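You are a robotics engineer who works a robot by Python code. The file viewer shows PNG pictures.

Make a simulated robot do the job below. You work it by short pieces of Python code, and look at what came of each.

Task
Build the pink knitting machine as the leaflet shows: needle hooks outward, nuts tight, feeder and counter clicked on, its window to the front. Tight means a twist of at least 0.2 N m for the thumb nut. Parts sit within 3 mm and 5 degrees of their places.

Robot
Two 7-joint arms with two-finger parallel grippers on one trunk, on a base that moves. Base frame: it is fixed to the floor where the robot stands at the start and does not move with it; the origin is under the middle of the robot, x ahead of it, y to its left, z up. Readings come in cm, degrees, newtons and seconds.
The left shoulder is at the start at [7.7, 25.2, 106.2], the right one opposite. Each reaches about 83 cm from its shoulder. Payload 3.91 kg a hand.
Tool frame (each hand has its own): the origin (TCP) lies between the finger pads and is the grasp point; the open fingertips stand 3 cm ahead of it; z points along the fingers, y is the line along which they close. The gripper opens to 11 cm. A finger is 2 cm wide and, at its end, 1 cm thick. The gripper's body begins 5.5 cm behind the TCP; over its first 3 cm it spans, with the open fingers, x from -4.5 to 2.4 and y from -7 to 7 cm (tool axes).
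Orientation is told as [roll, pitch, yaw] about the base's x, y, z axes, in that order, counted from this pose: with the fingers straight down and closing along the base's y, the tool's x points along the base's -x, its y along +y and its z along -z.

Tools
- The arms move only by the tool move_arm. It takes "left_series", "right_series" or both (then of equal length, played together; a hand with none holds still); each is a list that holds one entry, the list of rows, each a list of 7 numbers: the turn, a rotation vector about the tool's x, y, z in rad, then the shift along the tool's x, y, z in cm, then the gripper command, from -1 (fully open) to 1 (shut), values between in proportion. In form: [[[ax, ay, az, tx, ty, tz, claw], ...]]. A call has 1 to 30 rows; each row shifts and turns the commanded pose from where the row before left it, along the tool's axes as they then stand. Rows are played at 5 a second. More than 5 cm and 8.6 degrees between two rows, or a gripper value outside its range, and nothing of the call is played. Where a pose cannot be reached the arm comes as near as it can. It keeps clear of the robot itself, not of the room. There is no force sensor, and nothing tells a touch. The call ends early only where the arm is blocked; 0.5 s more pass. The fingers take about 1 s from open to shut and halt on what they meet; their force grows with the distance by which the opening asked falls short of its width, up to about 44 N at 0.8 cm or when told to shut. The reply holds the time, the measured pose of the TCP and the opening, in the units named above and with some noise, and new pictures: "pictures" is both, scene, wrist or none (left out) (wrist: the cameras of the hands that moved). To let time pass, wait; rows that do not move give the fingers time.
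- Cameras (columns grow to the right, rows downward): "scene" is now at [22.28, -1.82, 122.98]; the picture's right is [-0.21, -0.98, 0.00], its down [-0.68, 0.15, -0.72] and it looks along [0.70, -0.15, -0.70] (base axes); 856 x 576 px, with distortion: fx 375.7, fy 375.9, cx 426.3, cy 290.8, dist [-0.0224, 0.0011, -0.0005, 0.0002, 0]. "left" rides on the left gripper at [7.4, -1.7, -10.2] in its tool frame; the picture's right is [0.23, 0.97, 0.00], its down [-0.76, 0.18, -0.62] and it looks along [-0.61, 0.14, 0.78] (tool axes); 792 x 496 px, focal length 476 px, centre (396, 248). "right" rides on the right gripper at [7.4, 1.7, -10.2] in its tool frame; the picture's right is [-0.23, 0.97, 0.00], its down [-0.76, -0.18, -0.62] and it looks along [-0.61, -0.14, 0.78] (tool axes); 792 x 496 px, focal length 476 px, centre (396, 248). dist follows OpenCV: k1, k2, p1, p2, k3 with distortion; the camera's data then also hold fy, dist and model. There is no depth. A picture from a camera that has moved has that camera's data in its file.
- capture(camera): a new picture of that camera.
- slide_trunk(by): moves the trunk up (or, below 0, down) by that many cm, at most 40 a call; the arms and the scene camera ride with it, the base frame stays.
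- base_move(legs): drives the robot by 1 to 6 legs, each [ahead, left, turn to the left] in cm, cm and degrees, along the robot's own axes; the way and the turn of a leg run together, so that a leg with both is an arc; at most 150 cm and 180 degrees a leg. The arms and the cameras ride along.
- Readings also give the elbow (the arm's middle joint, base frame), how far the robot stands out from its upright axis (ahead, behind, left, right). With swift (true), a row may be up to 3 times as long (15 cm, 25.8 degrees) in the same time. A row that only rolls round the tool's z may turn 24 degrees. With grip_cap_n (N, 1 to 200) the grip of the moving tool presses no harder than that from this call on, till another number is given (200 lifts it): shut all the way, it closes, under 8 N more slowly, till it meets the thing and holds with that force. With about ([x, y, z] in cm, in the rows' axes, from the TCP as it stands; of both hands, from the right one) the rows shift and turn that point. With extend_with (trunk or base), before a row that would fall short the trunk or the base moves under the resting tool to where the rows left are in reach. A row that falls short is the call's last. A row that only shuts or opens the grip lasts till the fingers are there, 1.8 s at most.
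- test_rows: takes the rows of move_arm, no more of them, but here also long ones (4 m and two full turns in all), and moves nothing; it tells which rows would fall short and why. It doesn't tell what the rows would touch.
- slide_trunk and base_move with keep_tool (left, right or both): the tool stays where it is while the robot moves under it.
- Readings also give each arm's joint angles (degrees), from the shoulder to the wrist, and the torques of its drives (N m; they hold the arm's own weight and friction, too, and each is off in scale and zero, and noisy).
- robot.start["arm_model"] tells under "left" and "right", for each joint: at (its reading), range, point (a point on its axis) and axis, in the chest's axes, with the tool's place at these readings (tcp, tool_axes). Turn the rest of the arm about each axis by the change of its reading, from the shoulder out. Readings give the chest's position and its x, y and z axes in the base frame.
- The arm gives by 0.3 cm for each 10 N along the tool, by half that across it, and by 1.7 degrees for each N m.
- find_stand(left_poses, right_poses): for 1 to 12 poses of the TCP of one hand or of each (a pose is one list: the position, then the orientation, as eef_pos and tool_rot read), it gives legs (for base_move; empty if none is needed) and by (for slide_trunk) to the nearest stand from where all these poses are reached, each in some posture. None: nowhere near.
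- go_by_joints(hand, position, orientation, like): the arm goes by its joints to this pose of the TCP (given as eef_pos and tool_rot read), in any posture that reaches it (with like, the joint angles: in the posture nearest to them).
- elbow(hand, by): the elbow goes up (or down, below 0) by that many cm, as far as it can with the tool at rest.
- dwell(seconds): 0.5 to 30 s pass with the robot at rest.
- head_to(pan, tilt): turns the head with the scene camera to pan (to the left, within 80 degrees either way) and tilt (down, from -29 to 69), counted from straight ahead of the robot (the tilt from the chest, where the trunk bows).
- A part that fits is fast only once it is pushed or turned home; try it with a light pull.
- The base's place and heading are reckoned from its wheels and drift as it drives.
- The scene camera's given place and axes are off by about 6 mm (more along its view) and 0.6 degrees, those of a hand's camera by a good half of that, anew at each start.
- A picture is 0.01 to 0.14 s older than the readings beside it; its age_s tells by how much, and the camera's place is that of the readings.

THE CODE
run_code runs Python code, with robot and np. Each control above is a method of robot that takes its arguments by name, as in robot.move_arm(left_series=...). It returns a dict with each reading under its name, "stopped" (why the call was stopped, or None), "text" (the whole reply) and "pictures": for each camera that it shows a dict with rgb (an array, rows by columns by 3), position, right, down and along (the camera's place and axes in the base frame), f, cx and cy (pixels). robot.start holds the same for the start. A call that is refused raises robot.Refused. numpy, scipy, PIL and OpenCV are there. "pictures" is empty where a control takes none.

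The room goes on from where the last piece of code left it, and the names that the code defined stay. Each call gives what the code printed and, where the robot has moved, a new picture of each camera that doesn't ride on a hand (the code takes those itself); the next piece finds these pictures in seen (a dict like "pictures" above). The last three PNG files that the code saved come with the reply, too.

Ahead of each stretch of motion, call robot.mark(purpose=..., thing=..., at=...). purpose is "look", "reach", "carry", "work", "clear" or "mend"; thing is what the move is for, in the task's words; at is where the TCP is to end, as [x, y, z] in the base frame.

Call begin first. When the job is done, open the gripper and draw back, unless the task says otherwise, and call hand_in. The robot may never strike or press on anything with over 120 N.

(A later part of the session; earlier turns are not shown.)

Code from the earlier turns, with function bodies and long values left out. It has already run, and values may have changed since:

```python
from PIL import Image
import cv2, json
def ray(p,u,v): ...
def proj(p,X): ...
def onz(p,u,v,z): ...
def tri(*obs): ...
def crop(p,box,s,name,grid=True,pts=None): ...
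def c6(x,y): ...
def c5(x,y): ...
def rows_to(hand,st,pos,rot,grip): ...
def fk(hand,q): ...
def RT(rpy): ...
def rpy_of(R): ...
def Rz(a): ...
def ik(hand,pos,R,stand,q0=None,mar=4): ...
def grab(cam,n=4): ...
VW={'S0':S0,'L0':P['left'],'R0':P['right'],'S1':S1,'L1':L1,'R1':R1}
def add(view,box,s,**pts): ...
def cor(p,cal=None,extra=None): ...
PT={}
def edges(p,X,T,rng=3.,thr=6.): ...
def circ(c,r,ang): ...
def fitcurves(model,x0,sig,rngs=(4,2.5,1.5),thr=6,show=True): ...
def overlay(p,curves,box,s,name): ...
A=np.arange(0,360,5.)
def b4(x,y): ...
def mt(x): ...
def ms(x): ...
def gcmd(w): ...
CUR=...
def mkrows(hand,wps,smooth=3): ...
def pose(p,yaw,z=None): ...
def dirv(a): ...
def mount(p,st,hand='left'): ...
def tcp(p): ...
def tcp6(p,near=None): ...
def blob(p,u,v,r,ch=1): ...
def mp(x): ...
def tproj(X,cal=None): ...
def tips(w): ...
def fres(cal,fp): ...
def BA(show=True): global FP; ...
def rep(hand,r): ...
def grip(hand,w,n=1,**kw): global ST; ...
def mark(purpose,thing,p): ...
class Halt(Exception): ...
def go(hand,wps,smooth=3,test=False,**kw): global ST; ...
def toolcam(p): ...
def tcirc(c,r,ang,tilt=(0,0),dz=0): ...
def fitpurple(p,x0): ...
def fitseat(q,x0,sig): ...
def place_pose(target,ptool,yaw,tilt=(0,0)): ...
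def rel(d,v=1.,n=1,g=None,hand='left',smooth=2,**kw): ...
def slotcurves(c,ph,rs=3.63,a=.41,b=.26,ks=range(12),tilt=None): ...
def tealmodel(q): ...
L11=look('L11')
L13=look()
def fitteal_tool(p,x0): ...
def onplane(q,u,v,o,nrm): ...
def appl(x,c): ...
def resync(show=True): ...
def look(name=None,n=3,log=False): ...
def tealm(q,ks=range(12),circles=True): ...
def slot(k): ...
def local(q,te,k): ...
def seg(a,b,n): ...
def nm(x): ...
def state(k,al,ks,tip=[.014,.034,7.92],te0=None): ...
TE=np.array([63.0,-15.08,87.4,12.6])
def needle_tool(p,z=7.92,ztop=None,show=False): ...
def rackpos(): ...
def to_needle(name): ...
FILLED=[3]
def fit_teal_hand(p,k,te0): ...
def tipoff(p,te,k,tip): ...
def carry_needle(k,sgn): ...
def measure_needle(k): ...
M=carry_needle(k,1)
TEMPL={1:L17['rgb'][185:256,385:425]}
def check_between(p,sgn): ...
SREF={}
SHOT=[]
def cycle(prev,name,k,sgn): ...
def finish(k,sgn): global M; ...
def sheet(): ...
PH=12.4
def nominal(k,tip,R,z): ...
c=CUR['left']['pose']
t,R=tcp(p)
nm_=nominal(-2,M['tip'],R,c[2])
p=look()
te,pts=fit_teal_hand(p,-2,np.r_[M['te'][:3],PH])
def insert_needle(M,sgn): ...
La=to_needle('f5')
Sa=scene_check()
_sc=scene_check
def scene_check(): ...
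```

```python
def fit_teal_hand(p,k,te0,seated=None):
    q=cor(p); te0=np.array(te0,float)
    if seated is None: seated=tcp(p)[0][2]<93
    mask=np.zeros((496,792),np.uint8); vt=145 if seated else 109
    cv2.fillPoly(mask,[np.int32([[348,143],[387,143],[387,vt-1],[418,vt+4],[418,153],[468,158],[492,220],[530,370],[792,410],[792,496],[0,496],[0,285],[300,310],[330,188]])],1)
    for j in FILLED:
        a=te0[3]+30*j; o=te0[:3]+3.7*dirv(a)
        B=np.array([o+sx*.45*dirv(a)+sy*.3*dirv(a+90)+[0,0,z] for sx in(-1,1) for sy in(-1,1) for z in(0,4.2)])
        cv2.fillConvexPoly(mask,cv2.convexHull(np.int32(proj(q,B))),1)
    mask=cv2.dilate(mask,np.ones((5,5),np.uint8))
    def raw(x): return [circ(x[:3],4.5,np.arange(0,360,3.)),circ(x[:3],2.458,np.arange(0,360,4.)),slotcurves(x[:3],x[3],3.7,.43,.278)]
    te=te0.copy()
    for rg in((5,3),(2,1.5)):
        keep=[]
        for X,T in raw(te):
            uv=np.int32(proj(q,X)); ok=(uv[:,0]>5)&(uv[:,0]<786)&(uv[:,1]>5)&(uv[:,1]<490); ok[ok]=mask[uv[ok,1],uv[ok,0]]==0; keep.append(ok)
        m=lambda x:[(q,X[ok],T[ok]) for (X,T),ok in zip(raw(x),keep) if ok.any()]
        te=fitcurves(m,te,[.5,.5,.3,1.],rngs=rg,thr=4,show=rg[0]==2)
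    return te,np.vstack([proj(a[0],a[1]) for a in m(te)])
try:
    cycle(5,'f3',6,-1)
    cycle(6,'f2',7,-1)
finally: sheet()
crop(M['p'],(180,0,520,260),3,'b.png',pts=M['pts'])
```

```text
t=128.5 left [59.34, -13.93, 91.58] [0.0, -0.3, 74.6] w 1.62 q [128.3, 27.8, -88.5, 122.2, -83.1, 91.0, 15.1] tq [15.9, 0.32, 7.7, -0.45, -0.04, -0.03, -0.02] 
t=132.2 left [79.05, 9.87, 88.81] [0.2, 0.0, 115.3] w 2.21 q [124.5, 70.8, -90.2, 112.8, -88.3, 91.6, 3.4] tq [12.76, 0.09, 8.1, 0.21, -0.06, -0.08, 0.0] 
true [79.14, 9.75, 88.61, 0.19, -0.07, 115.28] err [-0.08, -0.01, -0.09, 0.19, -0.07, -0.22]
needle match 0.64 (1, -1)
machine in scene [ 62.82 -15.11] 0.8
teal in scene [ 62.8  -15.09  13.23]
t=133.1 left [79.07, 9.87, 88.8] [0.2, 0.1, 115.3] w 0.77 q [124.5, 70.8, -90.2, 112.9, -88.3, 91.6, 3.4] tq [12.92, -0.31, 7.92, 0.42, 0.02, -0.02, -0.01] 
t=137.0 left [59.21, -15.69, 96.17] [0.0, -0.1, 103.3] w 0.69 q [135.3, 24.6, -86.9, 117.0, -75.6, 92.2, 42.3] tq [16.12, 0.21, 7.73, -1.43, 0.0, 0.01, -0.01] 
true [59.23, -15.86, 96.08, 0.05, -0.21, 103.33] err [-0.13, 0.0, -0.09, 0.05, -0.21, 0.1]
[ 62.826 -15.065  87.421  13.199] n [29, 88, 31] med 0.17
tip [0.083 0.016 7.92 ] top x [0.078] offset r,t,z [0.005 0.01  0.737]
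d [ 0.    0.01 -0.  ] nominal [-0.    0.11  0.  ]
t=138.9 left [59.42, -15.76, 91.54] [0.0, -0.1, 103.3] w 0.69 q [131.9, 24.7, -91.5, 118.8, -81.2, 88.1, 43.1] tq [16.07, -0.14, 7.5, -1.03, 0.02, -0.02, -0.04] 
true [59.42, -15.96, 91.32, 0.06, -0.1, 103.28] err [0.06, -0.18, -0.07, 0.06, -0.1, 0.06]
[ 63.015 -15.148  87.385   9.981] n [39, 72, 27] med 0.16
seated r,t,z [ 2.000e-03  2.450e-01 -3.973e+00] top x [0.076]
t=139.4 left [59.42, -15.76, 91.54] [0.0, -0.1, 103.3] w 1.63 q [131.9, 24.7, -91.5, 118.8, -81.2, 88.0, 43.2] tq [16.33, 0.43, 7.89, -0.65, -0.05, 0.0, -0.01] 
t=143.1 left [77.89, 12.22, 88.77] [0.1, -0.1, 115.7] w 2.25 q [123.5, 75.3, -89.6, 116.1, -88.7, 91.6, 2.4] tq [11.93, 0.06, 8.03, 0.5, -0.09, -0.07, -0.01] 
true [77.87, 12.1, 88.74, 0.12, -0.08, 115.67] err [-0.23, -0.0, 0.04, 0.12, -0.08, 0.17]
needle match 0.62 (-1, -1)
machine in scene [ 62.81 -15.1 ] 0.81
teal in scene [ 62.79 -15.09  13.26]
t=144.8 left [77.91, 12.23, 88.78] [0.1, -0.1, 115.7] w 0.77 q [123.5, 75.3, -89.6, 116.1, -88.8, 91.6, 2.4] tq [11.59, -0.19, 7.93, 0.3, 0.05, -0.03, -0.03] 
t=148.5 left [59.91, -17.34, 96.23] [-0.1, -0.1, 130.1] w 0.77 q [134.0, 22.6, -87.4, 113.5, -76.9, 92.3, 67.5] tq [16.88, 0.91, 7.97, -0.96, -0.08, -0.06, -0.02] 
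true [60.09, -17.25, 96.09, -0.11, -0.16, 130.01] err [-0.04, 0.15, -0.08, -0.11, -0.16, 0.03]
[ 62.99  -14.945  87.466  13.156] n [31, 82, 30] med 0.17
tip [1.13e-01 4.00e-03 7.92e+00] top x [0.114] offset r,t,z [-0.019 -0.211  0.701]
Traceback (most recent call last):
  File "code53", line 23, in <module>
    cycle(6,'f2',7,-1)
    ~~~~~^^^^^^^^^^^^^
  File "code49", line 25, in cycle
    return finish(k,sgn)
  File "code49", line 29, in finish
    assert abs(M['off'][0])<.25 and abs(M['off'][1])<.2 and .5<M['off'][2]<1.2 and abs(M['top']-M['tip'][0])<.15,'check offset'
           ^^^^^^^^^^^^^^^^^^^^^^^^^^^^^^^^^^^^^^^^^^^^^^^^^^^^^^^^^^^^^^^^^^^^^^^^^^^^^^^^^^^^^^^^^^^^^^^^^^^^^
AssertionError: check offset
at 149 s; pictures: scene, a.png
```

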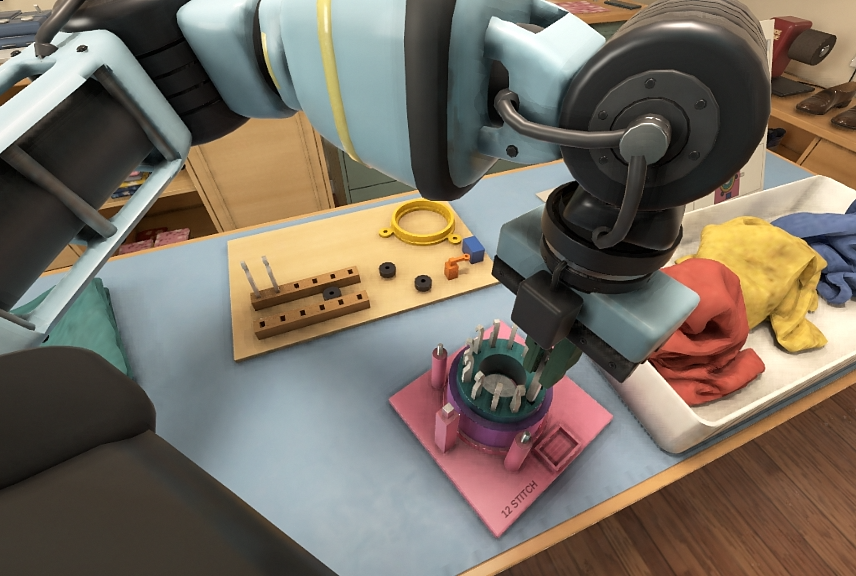

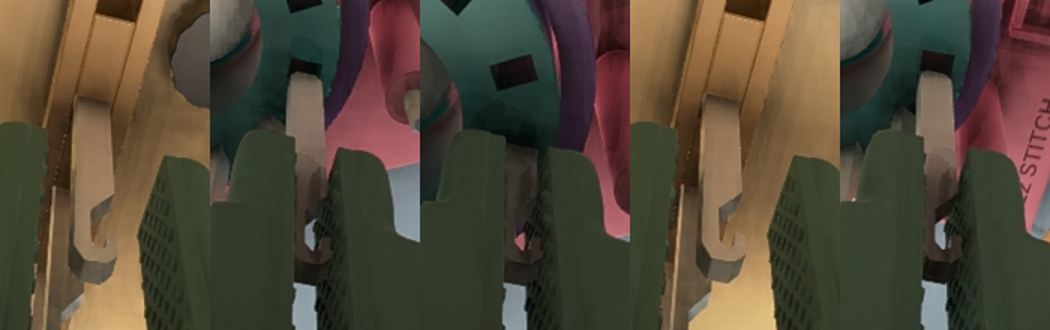

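```python
def insert_needle(M,sgn,gain=.85):
    k=M['k']; off=M['off'].copy(); dx=np.clip(M['top']-M['tip'][0],-.06,.06)
    dz=.5*dx/.33; off[1]+=sgn*.4*dz; off[2]-=dz
    al=M['te'][3]+30*k; d=-off[0]*dirv(al)-off[1]*dirv(al+90); c=CUR['left']['pose']; h=off[2]; dy=al+90*sgn-c[5]
    dn=nominal(k,M['tip'],tcp(M['p'])[1],c[2])-c[:3]; print('d',d.round(2),'nominal',dn.round(2),'dyaw',round(dy,2))
    f=lambda w,z:c+np.r_[(1-w)*d*gain+w*dn+[0,0,z],0,0,dy]
    go('left',[(f(0,-(h-.35)),None,.6 if np.linalg.norm(d)<.15 else .25),(f(0,-(h+.45)),None,.4),(f(.7,-(h+3.5)),None,1.1),(f(.7,-(h+4.05)),None,.55)],smooth=2)
    p=look(); te,pts=fit_teal_hand(p,k,np.r_[M['te'][:3]+tcp(p)[0]-CUR['left']['pose'][:3]-(tcp(M['p'])[0]-c[:3]),M['te'][3]]); o=tipoff(p,te,k,M['tip']+[0,0,dz])
    q=toolcam(p); xt_=fitcurves(lambda x:[(q,*seg([x[0]-.225,-.1,-.279],[x[0]-.225,.13,-.279],7))],[M['top']],[.5],rngs=(6,2,1.5),thr=3,show=False)
    print('seated r,t,z',o.round(3),'top x',xt_.round(3)); TE[3]=M['te'][3]
    return p,o,xt_[0]
crop(M['p'],(180,0,520,260),3,'b.png',pts=M['pts'])
p,o,xt_=insert_needle(M,-1,1.)
SHOT.append(p['rgb'][60:280,340:480])
assert abs(o[2]+4)<.17 and abs(xt_-M['top'])<.1
try:
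    cycle(7,'f1',8,-1)
finally: sheet()
crop(M['p'],(180,0,520,260),3,'c.png',pts=M['pts'])
```

```text
d [ 0.13 -0.17  0.  ] nominal [ 0.04 -0.06  0.  ] dyaw 3.17
t=150.6 left [60.09, -17.41, 91.59] [0.0, 0.0, 133.2] w 0.77 q [131.2, 22.8, -92.1, 115.2, -81.8, 87.7, 71.2] tq [15.54, 0.92, 7.09, -0.59, 0.01, 0.18, -0.06] 
true [60.04, -17.44, 91.35, 0.11, 0.16, 133.16] err [-0.16, 0.04, -0.07, 0.11, 0.16, 0.01]
[ 62.873 -15.116  87.372  11.29 ] n [37, 63, 34] med 0.2
seated r,t,z [-0.019  0.015 -3.94 ] top x [0.112]
t=151.7 left [60.1, -17.38, 91.57] [0.0, 0.0, 133.2] w 1.55 q [131.2, 22.9, -92.1, 115.2, -81.8, 87.7, 71.2] tq [16.65, 0.11, 7.87, -0.74, -0.05, 0.0, -0.03] 
t=155.7 left [76.71, 14.44, 88.73] [-0.2, 0.0, 115.5] w 2.15 q [123.8, 79.9, -89.8, 119.0, -89.0, 91.6, 0.5] tq [10.42, 0.22, 7.81, 0.33, -0.06, -0.05, -0.05] 
true [76.89, 14.45, 88.65, -0.24, -0.04, 115.48] err [-0.1, -0.01, -0.05, -0.24, -0.04, -0.02]
needle match 0.56 (0, 5)
machine in scene [ 62.79 -15.1 ] 0.77
teal in scene [ 62.77 -15.09  11.51]
t=156.9 left [76.71, 14.44, 88.73] [-0.2, 0.0, 115.5] w 0.74 q [123.8, 80.0, -89.8, 119.0, -89.0, 91.6, 0.5] tq [10.45, -0.42, 7.79, 0.27, -0.02, -0.02, -0.03] 
t=160.6 left [61.65, -18.53, 96.09] [-0.1, 0.0, 161.6] w 0.74 q [137.2, 21.7, -91.3, 109.0, -75.3, 89.6, 94.6] tq [17.28, 0.33, 8.14, -1.4, -0.08, -0.02, -0.02] 
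true [61.87, -18.58, 95.99, -0.03, -0.15, 161.61] err [0.08, -0.05, -0.18, -0.03, -0.15, 0.11]
[ 62.983 -15.114  87.409  11.336] n [29, 72, 16] med 0.17
tip [-0.008  0.027  7.92 ] top x [-0.074] offset r,t,z [-0.034  0.027  0.659]
d [-0.07 -0.01  0.  ] nominal [ 0.09 -0.01  0.  ] dyaw -0.17
t=162.6 left [61.66, -18.5, 91.44] [0.1, 0.0, 161.5] w 0.74 q [132.8, 21.9, -94.5, 110.9, -80.8, 86.0, 95.8] tq [16.85, 1.37, 7.29, -0.5, -0.02, 0.38, 0.0] 
true [61.67, -18.56, 91.52, 0.15, -0.1, 161.53] err [-0.17, -0.02, 0.15, 0.15, -0.1, 0.19]
[ 62.86  -15.098  87.599  11.451] n [39, 53, 22] med 0.2
seated r,t,z [ 0.005 -0.051 -3.911] top x [-0.073]
at 163 s; pictures: scene, b.png, a.png, c.png
```

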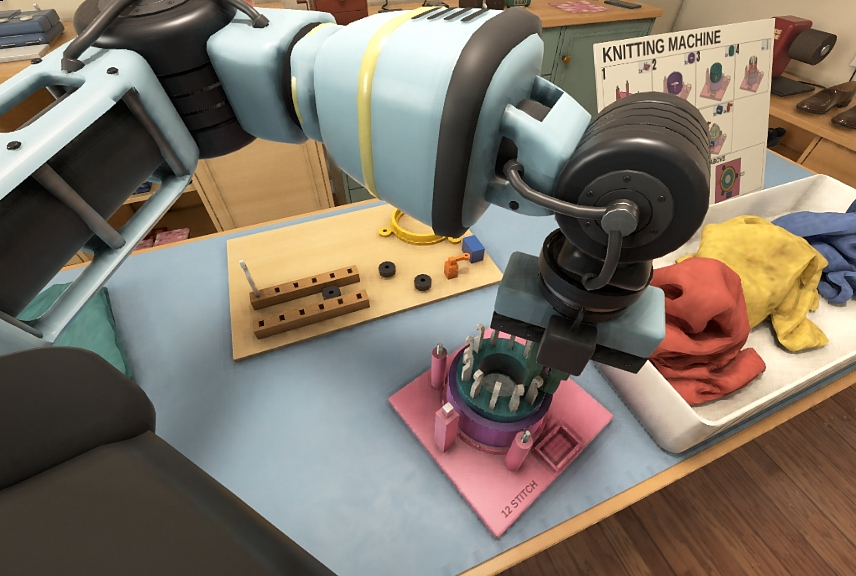

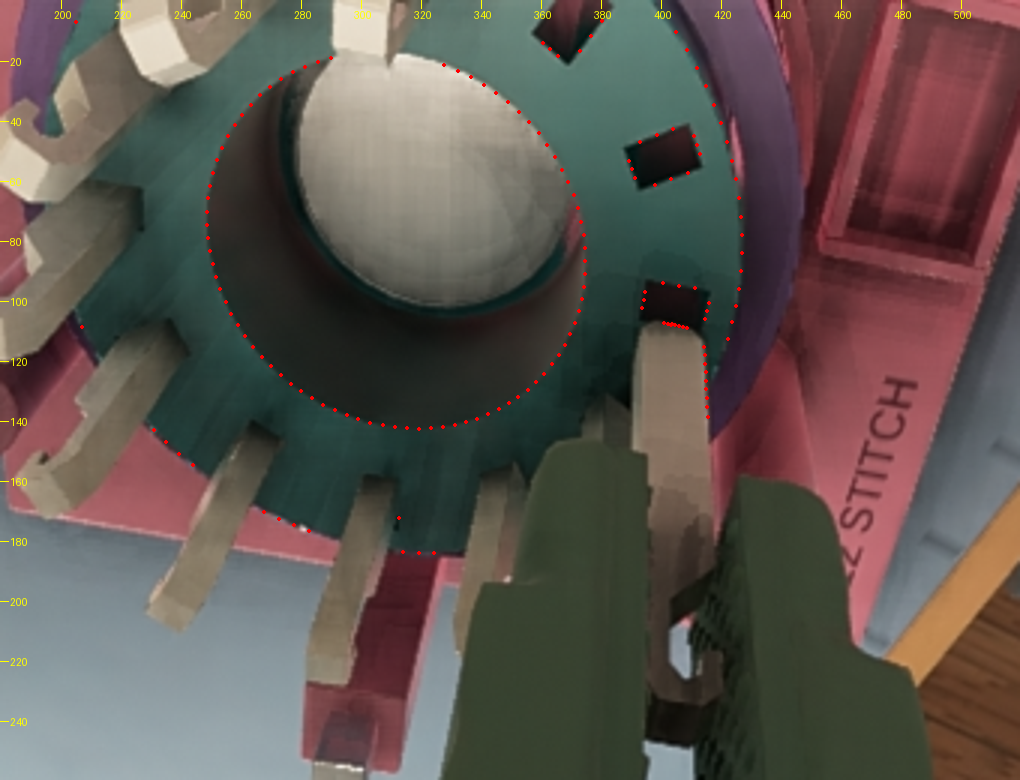

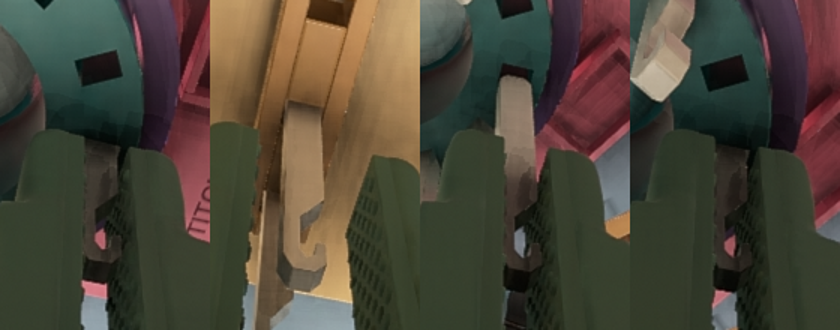

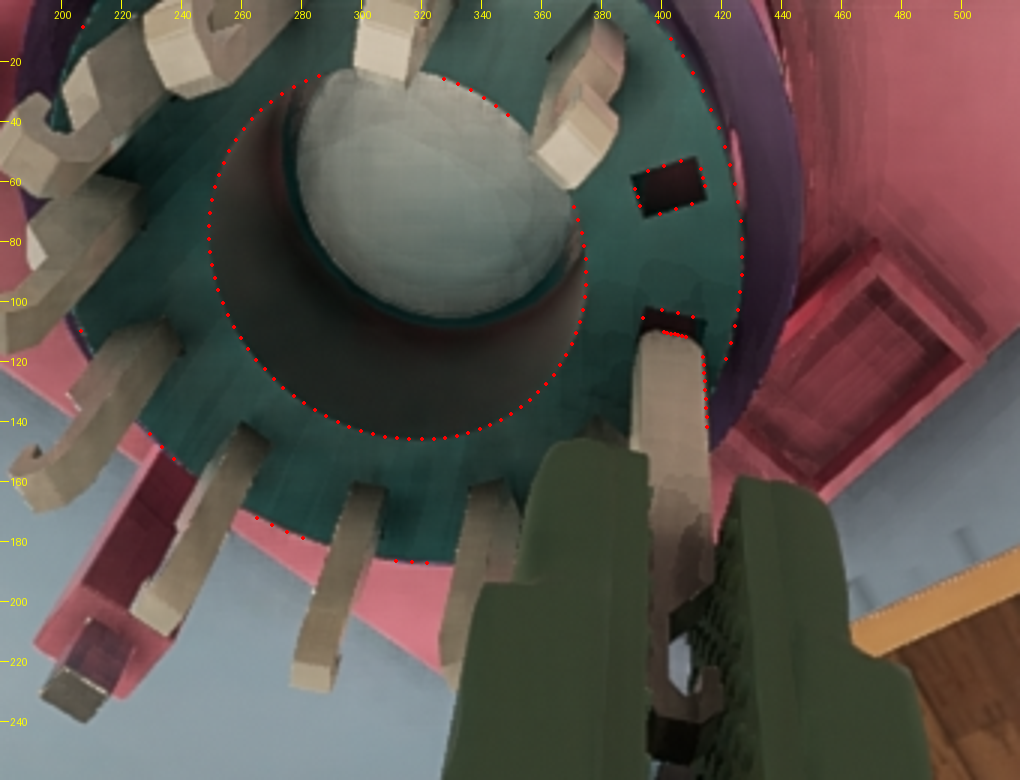

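```python
FILLED.append(8)
mark('clear','needle',CUR['left']['pose']+[0,0,5,0,0,0])
grip('left',1.6)
La=to_needle('f0'); v,d=check_between(La,-1); crop(La,(300,0,500,330),3,'a.png')
assert v>.35 and abs(d[0])<9 and abs(d[1])<13
Sa=scene_check()
M=carry_needle(9,-1)
crop(M['p'],(180,0,520,260),3,'b.png',pts=M['pts']); crop(M['p'],(360,60,440,160),10,'c.png',pts=M['pts'])
```

```text
t=163.2 left [61.67, -18.47, 91.43] [0.1, 0.0, 161.6] w 1.65 q [132.7, 22.0, -94.5, 110.9, -80.9, 85.9, 95.8] tq [17.68, -0.01, 7.88, -1.16, 0.02, 0.08, -0.02] 
t=167.1 left [75.81, 16.86, 88.73] [0.1, -0.1, 115.4] w 2.14 q [124.8, 84.6, -91.2, 121.0, -88.9, 91.4, -2.2] tq [8.97, -0.15, 7.77, 0.51, -0.09, -0.06, 0.03] 
true [75.86, 16.81, 88.61, 0.1, -0.13, 115.47] err [-0.02, -0.0, -0.09, 0.1, -0.13, -0.03]
needle match 0.57 (6, 2)
machine in scene [ 62.82 -15.11] 0.74
teal in scene [ 62.8  -15.09  11.95]
t=168.7 left [75.8, 16.86, 88.73] [0.0, -0.1, 115.4] w 0.76 q [124.8, 84.6, -91.2, 121.0, -88.9, 91.4, -2.2] tq [9.32, -0.65, 7.67, 0.24, -0.05, -0.02, -0.03] 
t=172.7 left [63.62, -18.54, 96.3] [-0.1, 0.2, -168.3] w 0.76 q [139.3, 22.4, -94.9, 106.5, -74.2, 87.3, 120.8] tq [16.92, 0.35, 7.79, -1.89, -0.12, -0.03, -0.07] 
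true [63.67, -18.6, 96.24, -0.05, -0.01, 191.78] err [-0.06, 0.04, 0.07, -0.05, -0.01, -0.17]
[ 62.974 -15.056  87.616  11.947] n [31, 76, 0] med 0.1
tip [0.018 0.058 7.92 ] top x [0.033] offset r,t,z [-0.038 -0.034  0.704]
at 173 s; pictures: scene, a.png, b.png, c.png
```

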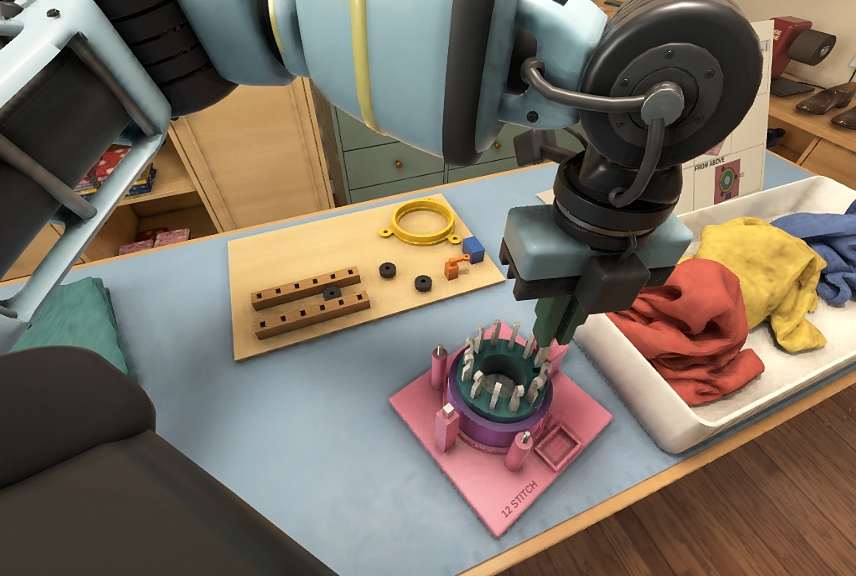

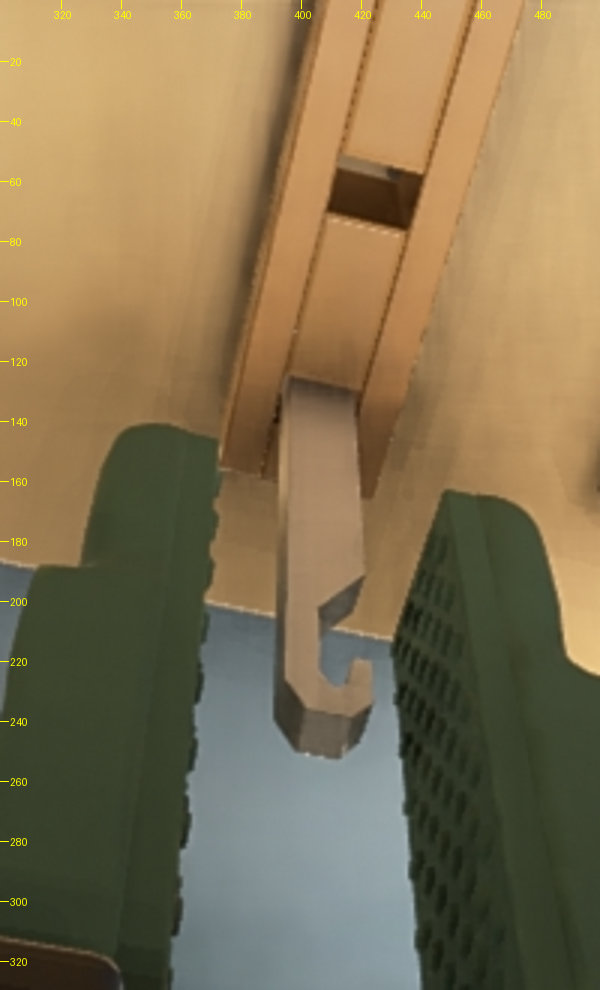

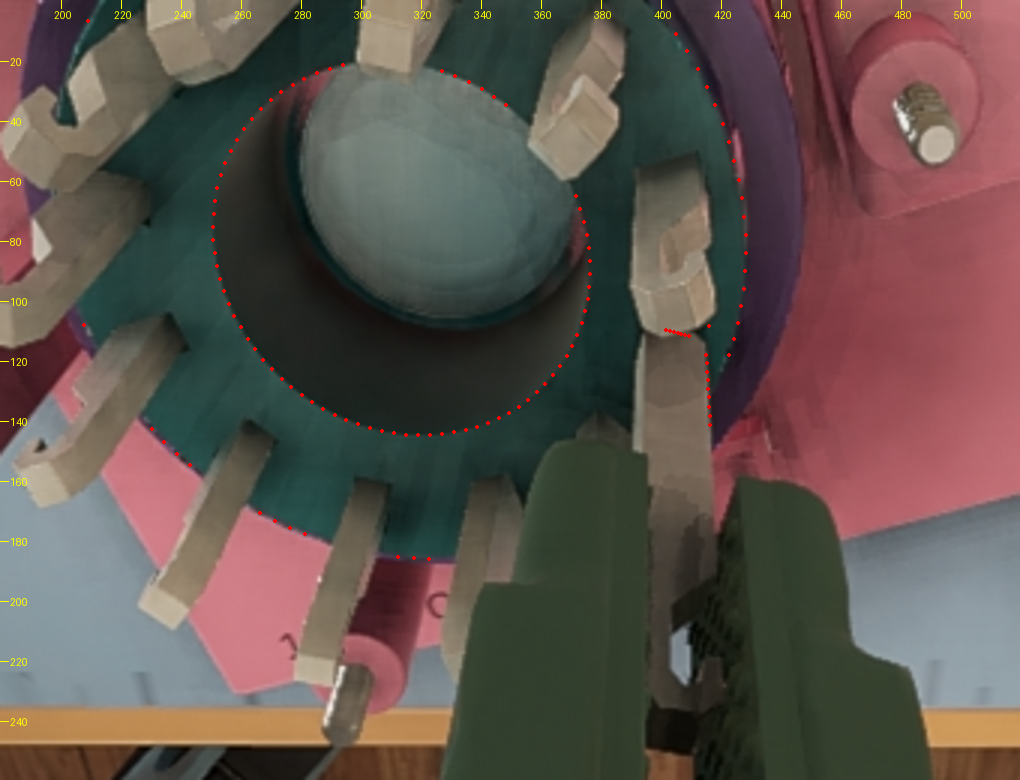

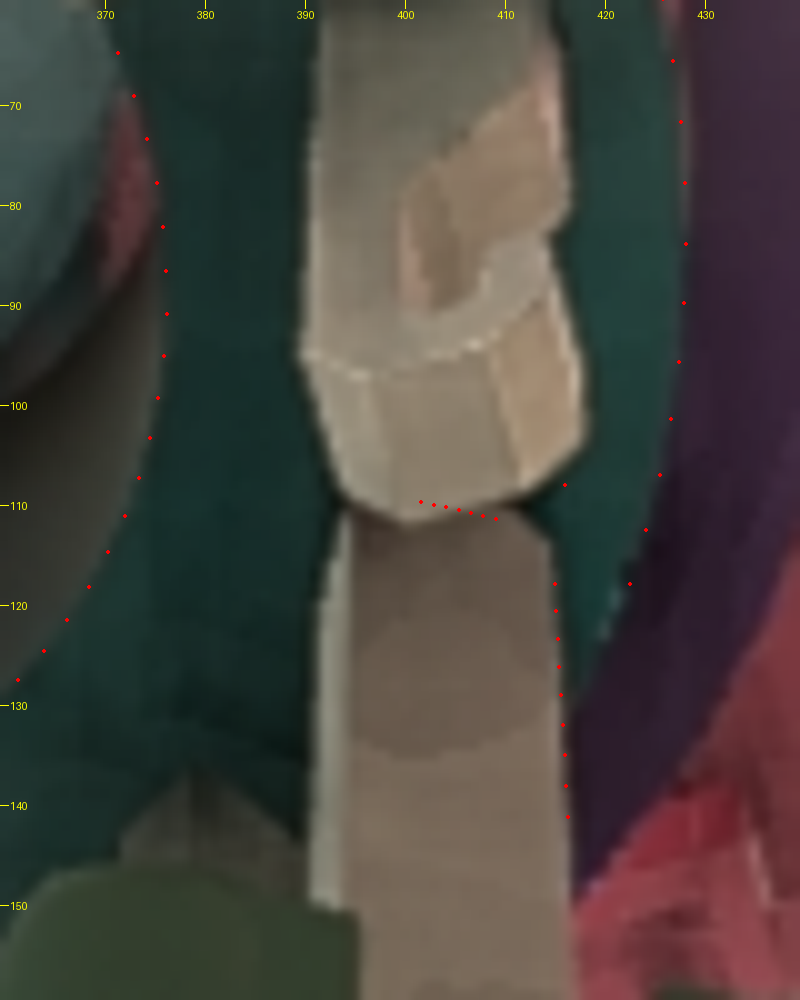

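```python
M['tip'][0]=.045; M['off']=tipoff(M['p'],M['te'],9,M['tip']); M['off'][2]=.78; print(M['off'])
p,o,xt_=insert_needle(M,-1)
crop(p,(200,30,520,280),3,'a.png')
for nm,pp in(('L11',L11),('L13',L13)):
    print(nm,tcp6(pp,19).round(2))
crop(L11,(0,0,260,200),4,'b.png'); crop(Sa,(365,185,495,295),9,'c.png')
```

```text
[-0.03771527 -0.00649202  0.78      ]
d [ 0.01 -0.04  0.  ] nominal [-0.02  0.05  0.  ] dyaw 0.0
t=174.7 left [63.62, -18.57, 91.4] [0.3, 0.0, -168.3] w 0.76 q [134.8, 22.5, -98.0, 108.3, -79.7, 83.3, 122.1] tq [16.61, 0.46, 6.77, -0.42, 0.25, 0.64, 0.0] 
true [63.6, -18.66, 91.36, 0.09, -0.02, 191.7] err [-0.11, -0.04, 0.03, 0.09, -0.02, -0.25]
[ 62.927 -15.087  87.554  11.947] n [37, 54] med 0.16
seated r,t,z [ 1.0e-03 -3.8e-02 -4.1e+00] top x [0.036]
L11 [ 8.751e+01  9.480e+00  9.399e+01 -6.000e-02 -1.100e-01  1.908e+01]
L13 [87.44  9.54 88.68 -0.14 -0.1  18.99]
at 175 s; pictures: scene, a.png, b.png, c.png
```

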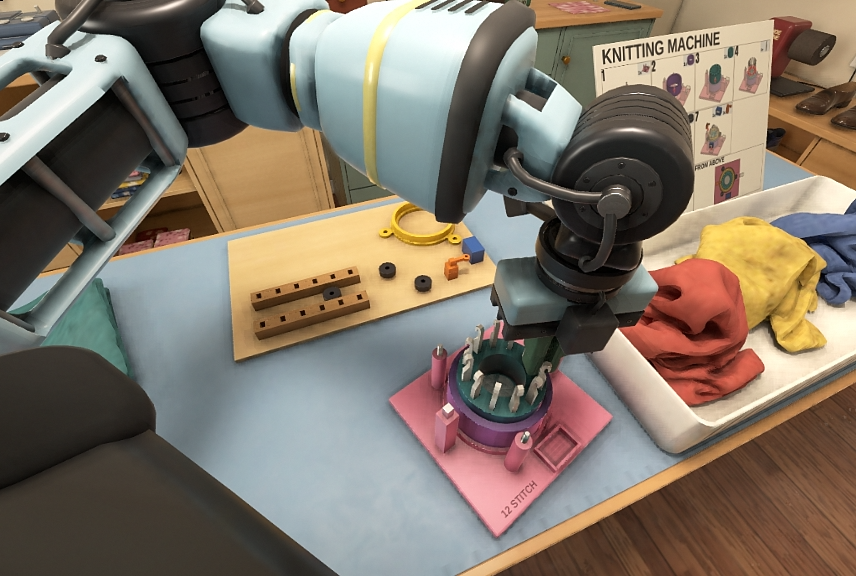

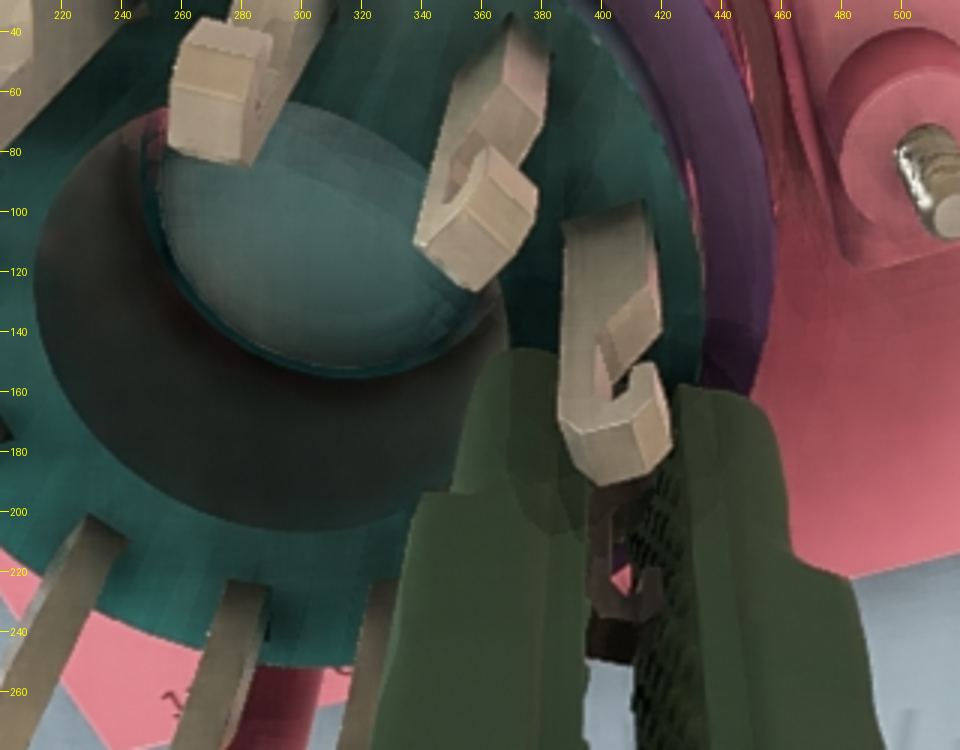

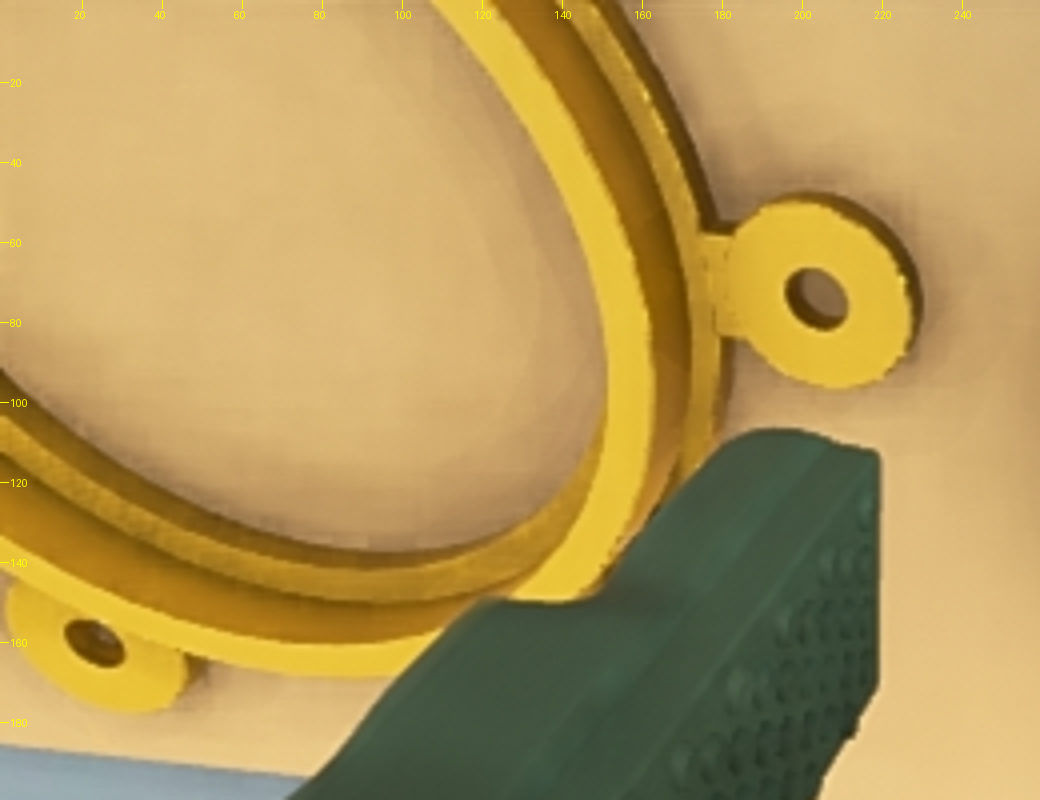

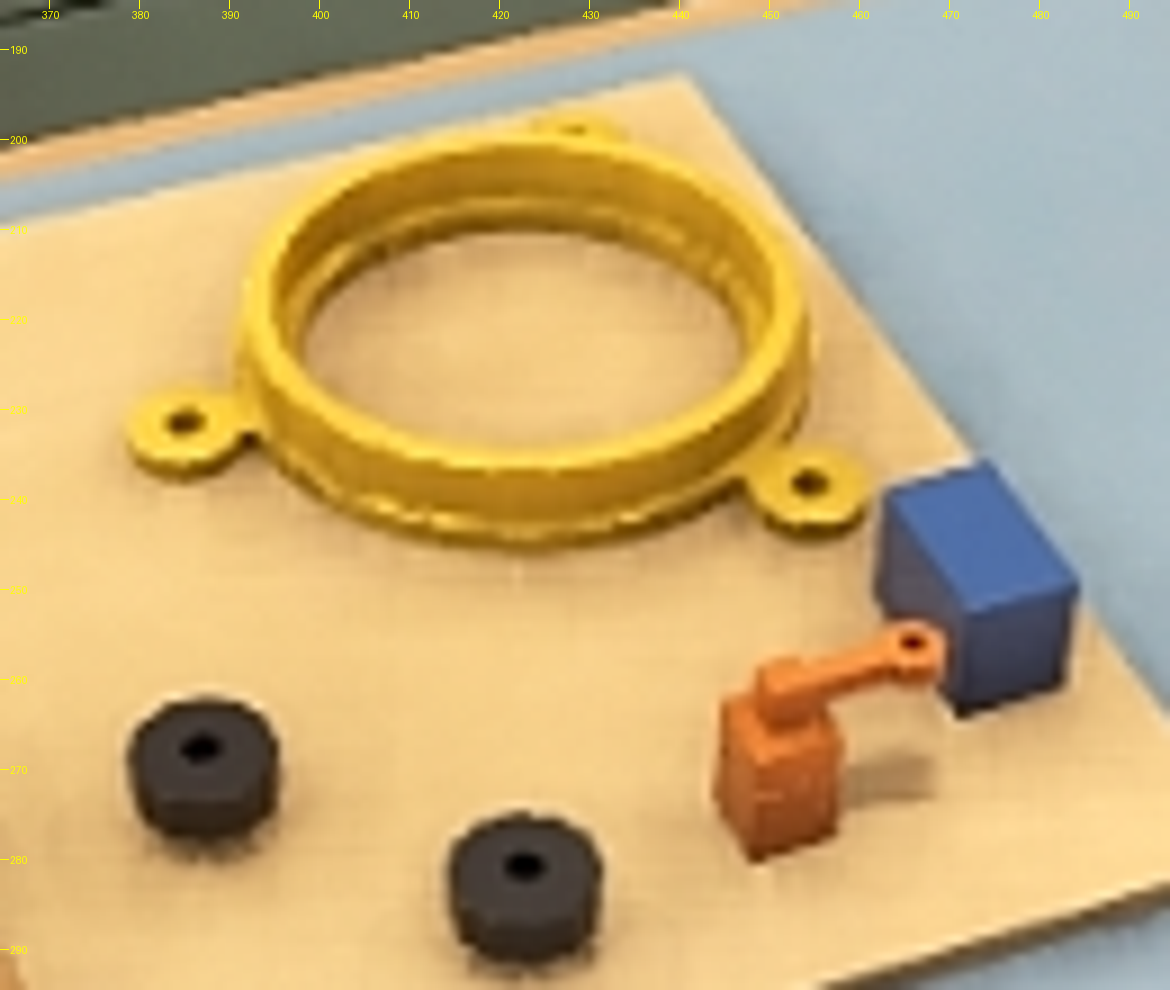

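```python
VW['L11']=L11; VW['Sa']=Sa
add('L11',(0,0),4,earL=(817,299),earB=(95,643))
add('Sa',(365,185),9,earL=(185,423),earR=(810,483),earB=(577,131),eye=(912,642),nutB=(200,747),nutA=(524,864),kFL=(884,493),kFR=(985,460),kNR=(1080,587),kNL=(968,610))
add('L1',(350,140),5,earB=(860,1007))
Q=BA(1)
E3=np.array([PT[k] for k in('earL','earR','earB')]); cy=E3.mean(0); print(E3.round(2),cy.round(2),np.linalg.norm((E3-cy)[:,:2],axis=1).round(2),np.degrees(np.arctan2(*(E3-cy)[:,1::-1].T)).round(1))
S3_=np.array([PT[k] for k in('studB','studF','studR')]); cs=S3_.mean(0); print(S3_.round(2),cs.round(2),np.linalg.norm((S3_-cs)[:,:2],axis=1).round(2),np.degrees(np.arctan2(*(S3_-cs)[:,1::-1].T)).round(1))
def ym(x,qs):
    o=[]
    for q in qs:
        o+=[(q,*circ(x[:3],x[3],A)),(q,*circ(x[:3],x[4],A))]
    return o
for z0 in(82.4,):
    xy_=fitcurves(lambda x:ym(x,[Q['L11'],Q['L1'],Q['Sa'],Q['L2']]),[cy[0],cy[1],z0,5.25,4.8],[1]*5,rngs=(3,2,1.5))
overlay(Q['L11'],[circ(xy_[:3],xy_[3],A)[0],circ(xy_[:3],xy_[4],A)[0],circ([*xy_[:2],81.2],5.5,A)[0],circ([*xy_[:2],81.2],4.6,A)[0],circ(PT['earL'],.33,A[::4])[0],circ(PT['earL'],1.1,A[::2])[0]],(0,0,260,200),4,'a.png')
```

```text
scene [0.11 0.24 0.24] [-0.1   0.05  1.88] sd [0.12 0.13 0.1 ] [0.12 0.14 0.13]
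left [-0.02 -0.23 -0.41] [-0.14 -0.18  0.17] sd [0.11 0.09 0.08] [0.03 0.09 0.11]
right [ 0.21  0.13 -0.17] [ 0.16 -0.3  -0.23] sd [0.18 0.18 0.16] [0.18 0.18 0.16]
odo [-0.08  0.04  0.29] finger [0.99 0.08 2.9 ] [ 0.2  0.3 -0.1  0.3 -0.1  0.1 -0.3  0.2 -0.2 -0.3  0.1 -0.1  0.2 -0.5]
L0 rms 0.34 [-0.   -0.02 -0.01] [ 0.02 -0.01  0.04] []
L1 rms 0.2 [ 0.01 -0.01  0.  ] [0.04 0.03 0.02] []
L11 rms 0.06 [-0.   -0.01 -0.  ] [-0.    0.01  0.02] []
L16 rms 0.08 [-0.01 -0.01  0.02] [ 0.01 -0.05  0.  ] []
L2 rms 0.02 [ 0.    0.01 -0.  ] [-0.    0.01 -0.02] []
L4 rms 0.04 [ 0.  0. -0.] [-0.03 -0.01 -0.01] []
L8 rms 0.05 [-0.02  0.01 -0.  ] [-0.02 -0.01 -0.05] []
R0 rms 0.24 [ 0.01 -0.01  0.01] [0.01 0.02 0.02] []
R1 rms 0.5 [-0.    0.01  0.  ] [-0.02  0.   -0.02] []
S0 rms 0.31 [ 0. -0.  0.] [-0.03 -0.    0.02] []
S1 rms 0.28 [ 0.   -0.01 -0.01] [ 0.01 -0.   -0.01] []
S8 rms 0.16 [-0.01  0.01 -0.  ] [-0.    0.01 -0.01] []
Sa rms 0.18 [0.   0.   0.01] [ 0.02  0.01 -0.01] []
[[ 92.64   1.53  81.17]
 [ 91.71 -10.23  81.11]
 [102.37  -5.2   81.22]] [95.57 -4.63 81.16] [6.83 6.8  6.82] [ 115.4 -124.6   -4.8]
[[ 65.03  -8.69  88.85]
 [ 56.26 -16.64  88.94]
 [ 67.46 -20.19  88.92]] [ 62.92 -15.18  88.9 ] [6.82 6.82 6.77] [  71.9 -167.6  -47.9]
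[95.392 -4.635 82.542  5.306  4.783] n [25, 32, 62, 67, 37, 55, 38, 43] med 0.26
at 175 s; pictures: a.png
```

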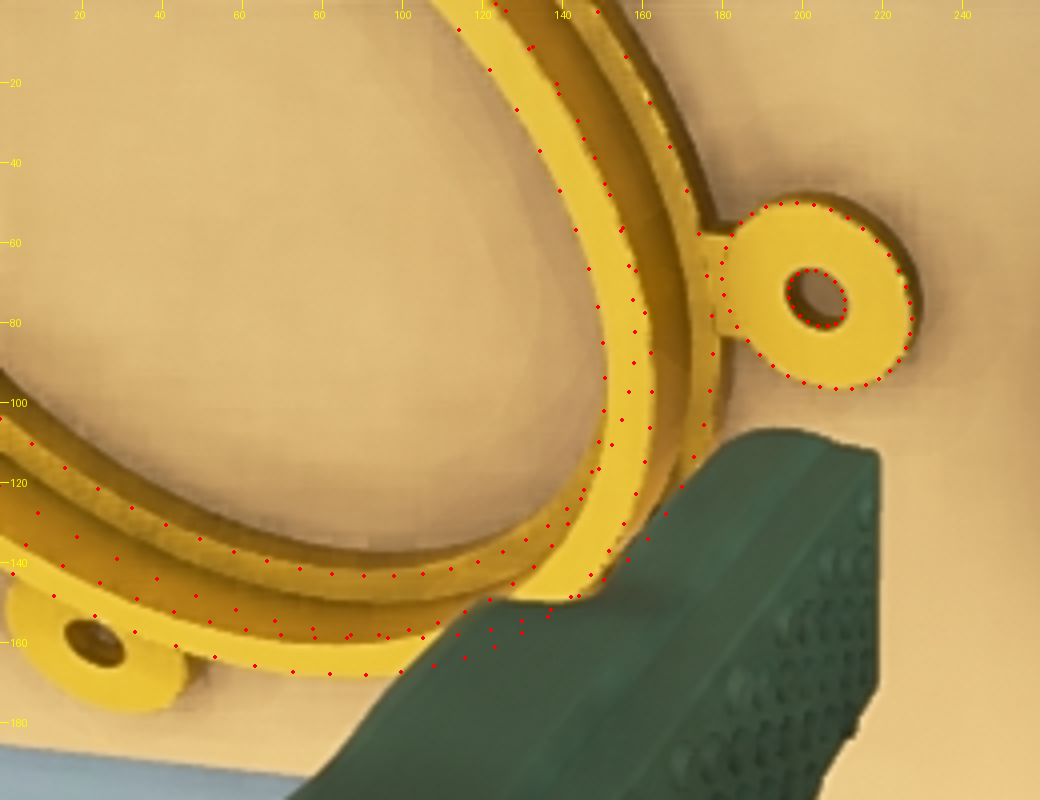

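```python
resync()
FILLED.append(9)
YC=np.array([95.52,-4.63,82.4]); c=CUR['left']['pose']; h=pose(YC,115.4,87.3); d=h-c
wp=[(pose(c,c[5],96.2),None,2.6),(pose(c+d*.25,c[5]+d[5]*.25,97),gcmd(4),4.5),(pose(h,115.4,91),gcmd(11),4.5),(h,None,1.8)]
go('left',wp,test=True)
mark('clear','needle',c+[0,0,5,0,0,0])
grip('left',1.6)
mark('reach','yellow ring',pose(YC,0,84.2))
go('left',wp)
Ly=look('Ly',log=True); Sb=grab('scene',6); VW['Sb']=Sb
Image.fromarray(Ly['rgb']).save('a.png'); crop(Sb,(420,290,570,440),7,'b.png')
```

```text
resync [-0.06 -0.01 -0.04  0.1   0.07  0.01] rms [0.08 0.08 0.08 0.12 0.11 0.13]
17 every row is in reach
t=175.3 left [63.59, -18.38, 91.45] [0.2, 0.0, -168.3] w 1.55 q [134.8, 22.7, -98.1, 108.6, -79.8, 83.3, 122.2] tq [17.29, 1.01, 7.74, -0.77, -0.13, -0.06, 0.02] 
t=179.1 left [95.54, -4.68, 87.41] [-0.2, 0.1, 115.2] w 10.99 q [123.2, 31.1, -94.8, 52.5, -86.7, 87.4, -17.5] tq [22.02, 0.44, 6.43, -0.2, -0.02, -0.11, -0.04] 
true [95.57, -4.71, 87.37, -0.1, -0.05, 115.24] err [0.05, -0.08, 0.07, -0.1, -0.05, -0.16]
at 179 s; pictures: scene, a.png, b.png
```

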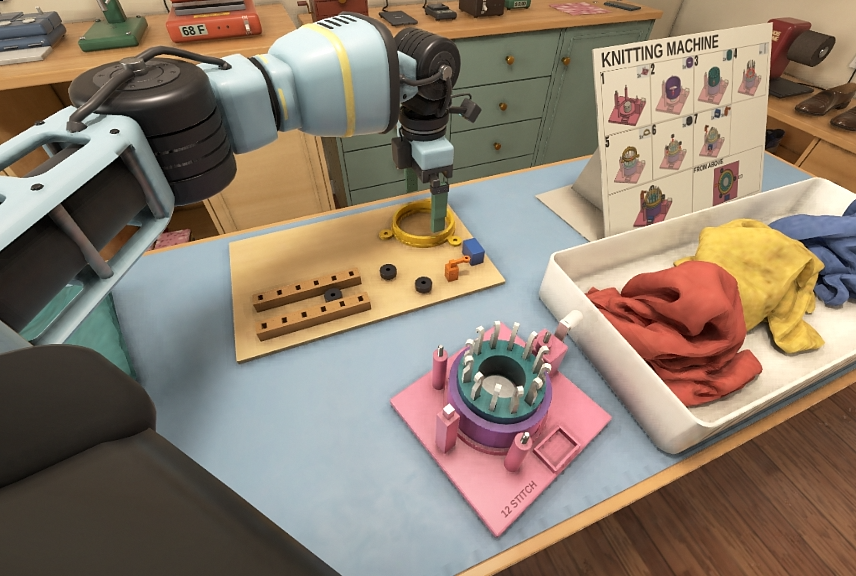

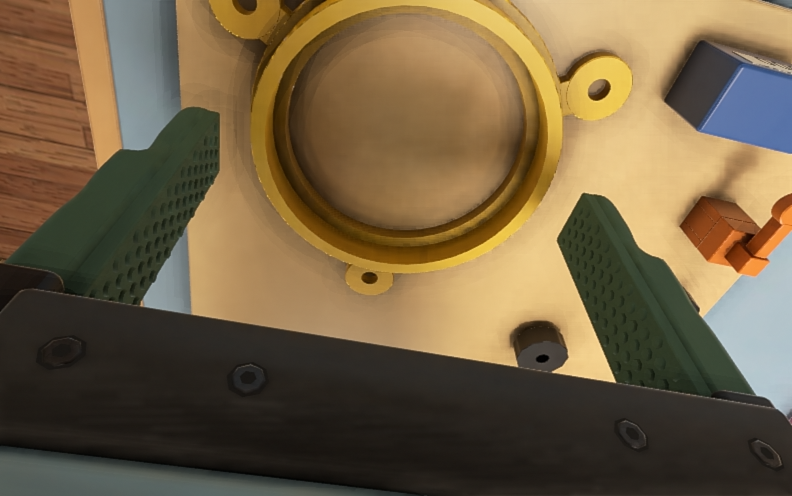

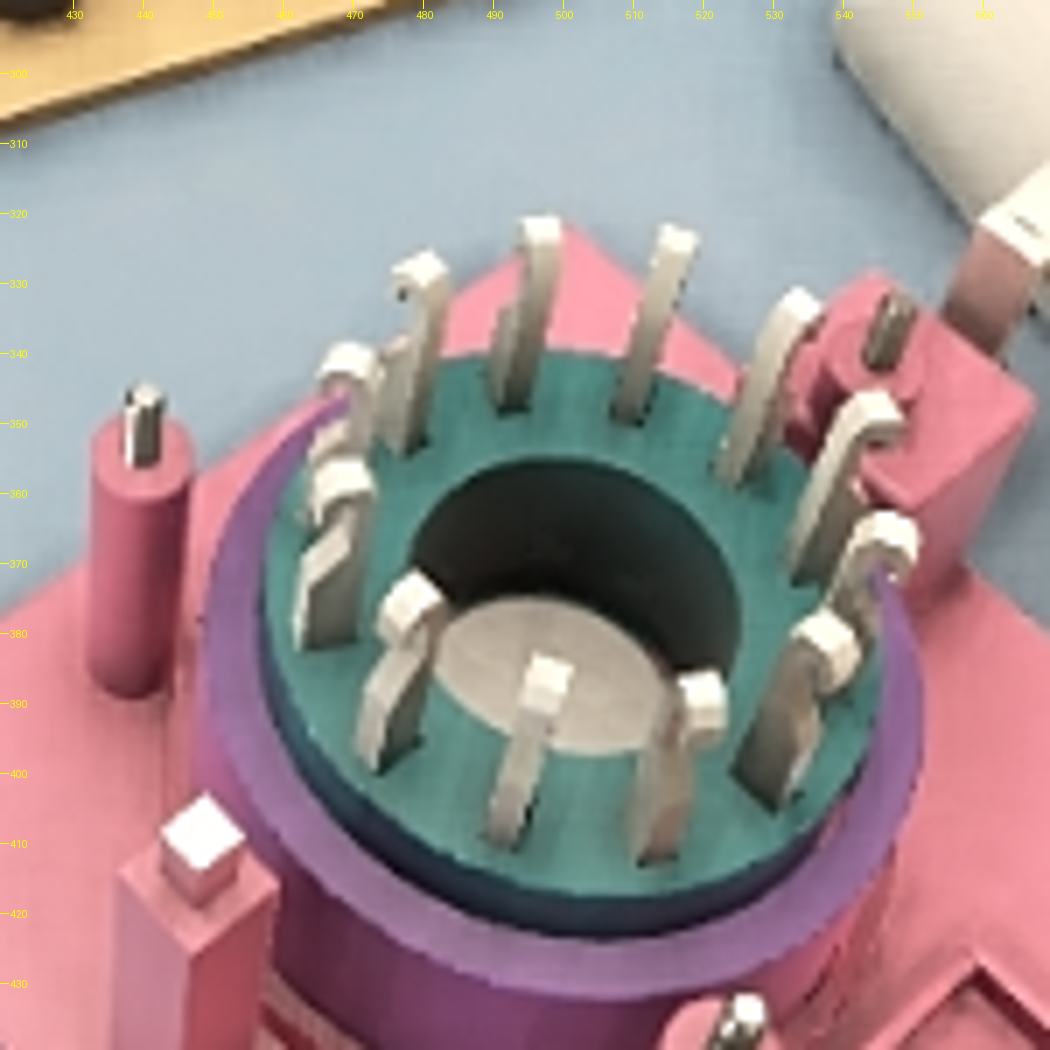

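```python
q=cor(Ly)
def yparts(x):
    # x: cx,cy,z(flange top),phase,ro,ri,h,rf,rh,re
    c=np.array(x[:3]); top=c+[0,0,x[6]]
    o=[circ(top,x[4],A),circ(top,x[5],A),circ(c,x[7],x[3]+np.arange(-80,80,4.))]
    for j in range(3):
        e=c+6.8*dirv(x[3]+120*j); o+=[circ(e,x[8],np.arange(0,360,20.)),circ(e,x[9],x[3]+120*j+np.arange(-100,101,10.))]
    return o
yy=fitcurves(lambda x:[(q,*a) for a in yparts(x)],[95.55,-4.65,81.2,115.4,5.3,4.8,1.25,4.4,.33,1.1],[.5,.5,.5,3,.2,.2,.3,.2,.1,.1],rngs=(3,2,1.5),thr=4)
overlay(q,[a[0] for a in yparts(yy)],(190,0,650,310),3,'a.png')
t,R=tcp(Ly); print(R.T@(yy[:3]+[0,0,yy[6]]-t))
```

```text
[ 95.388  -4.603  80.994 115.899   5.272   4.794   1.578   4.453   0.275
   1.177] n [60, 69, 15, 8, 7, 9, 8, 4, 6] med 0.18
[-0.17156988  0.13064744  4.80192622]
at 179 s; pictures: a.png
```

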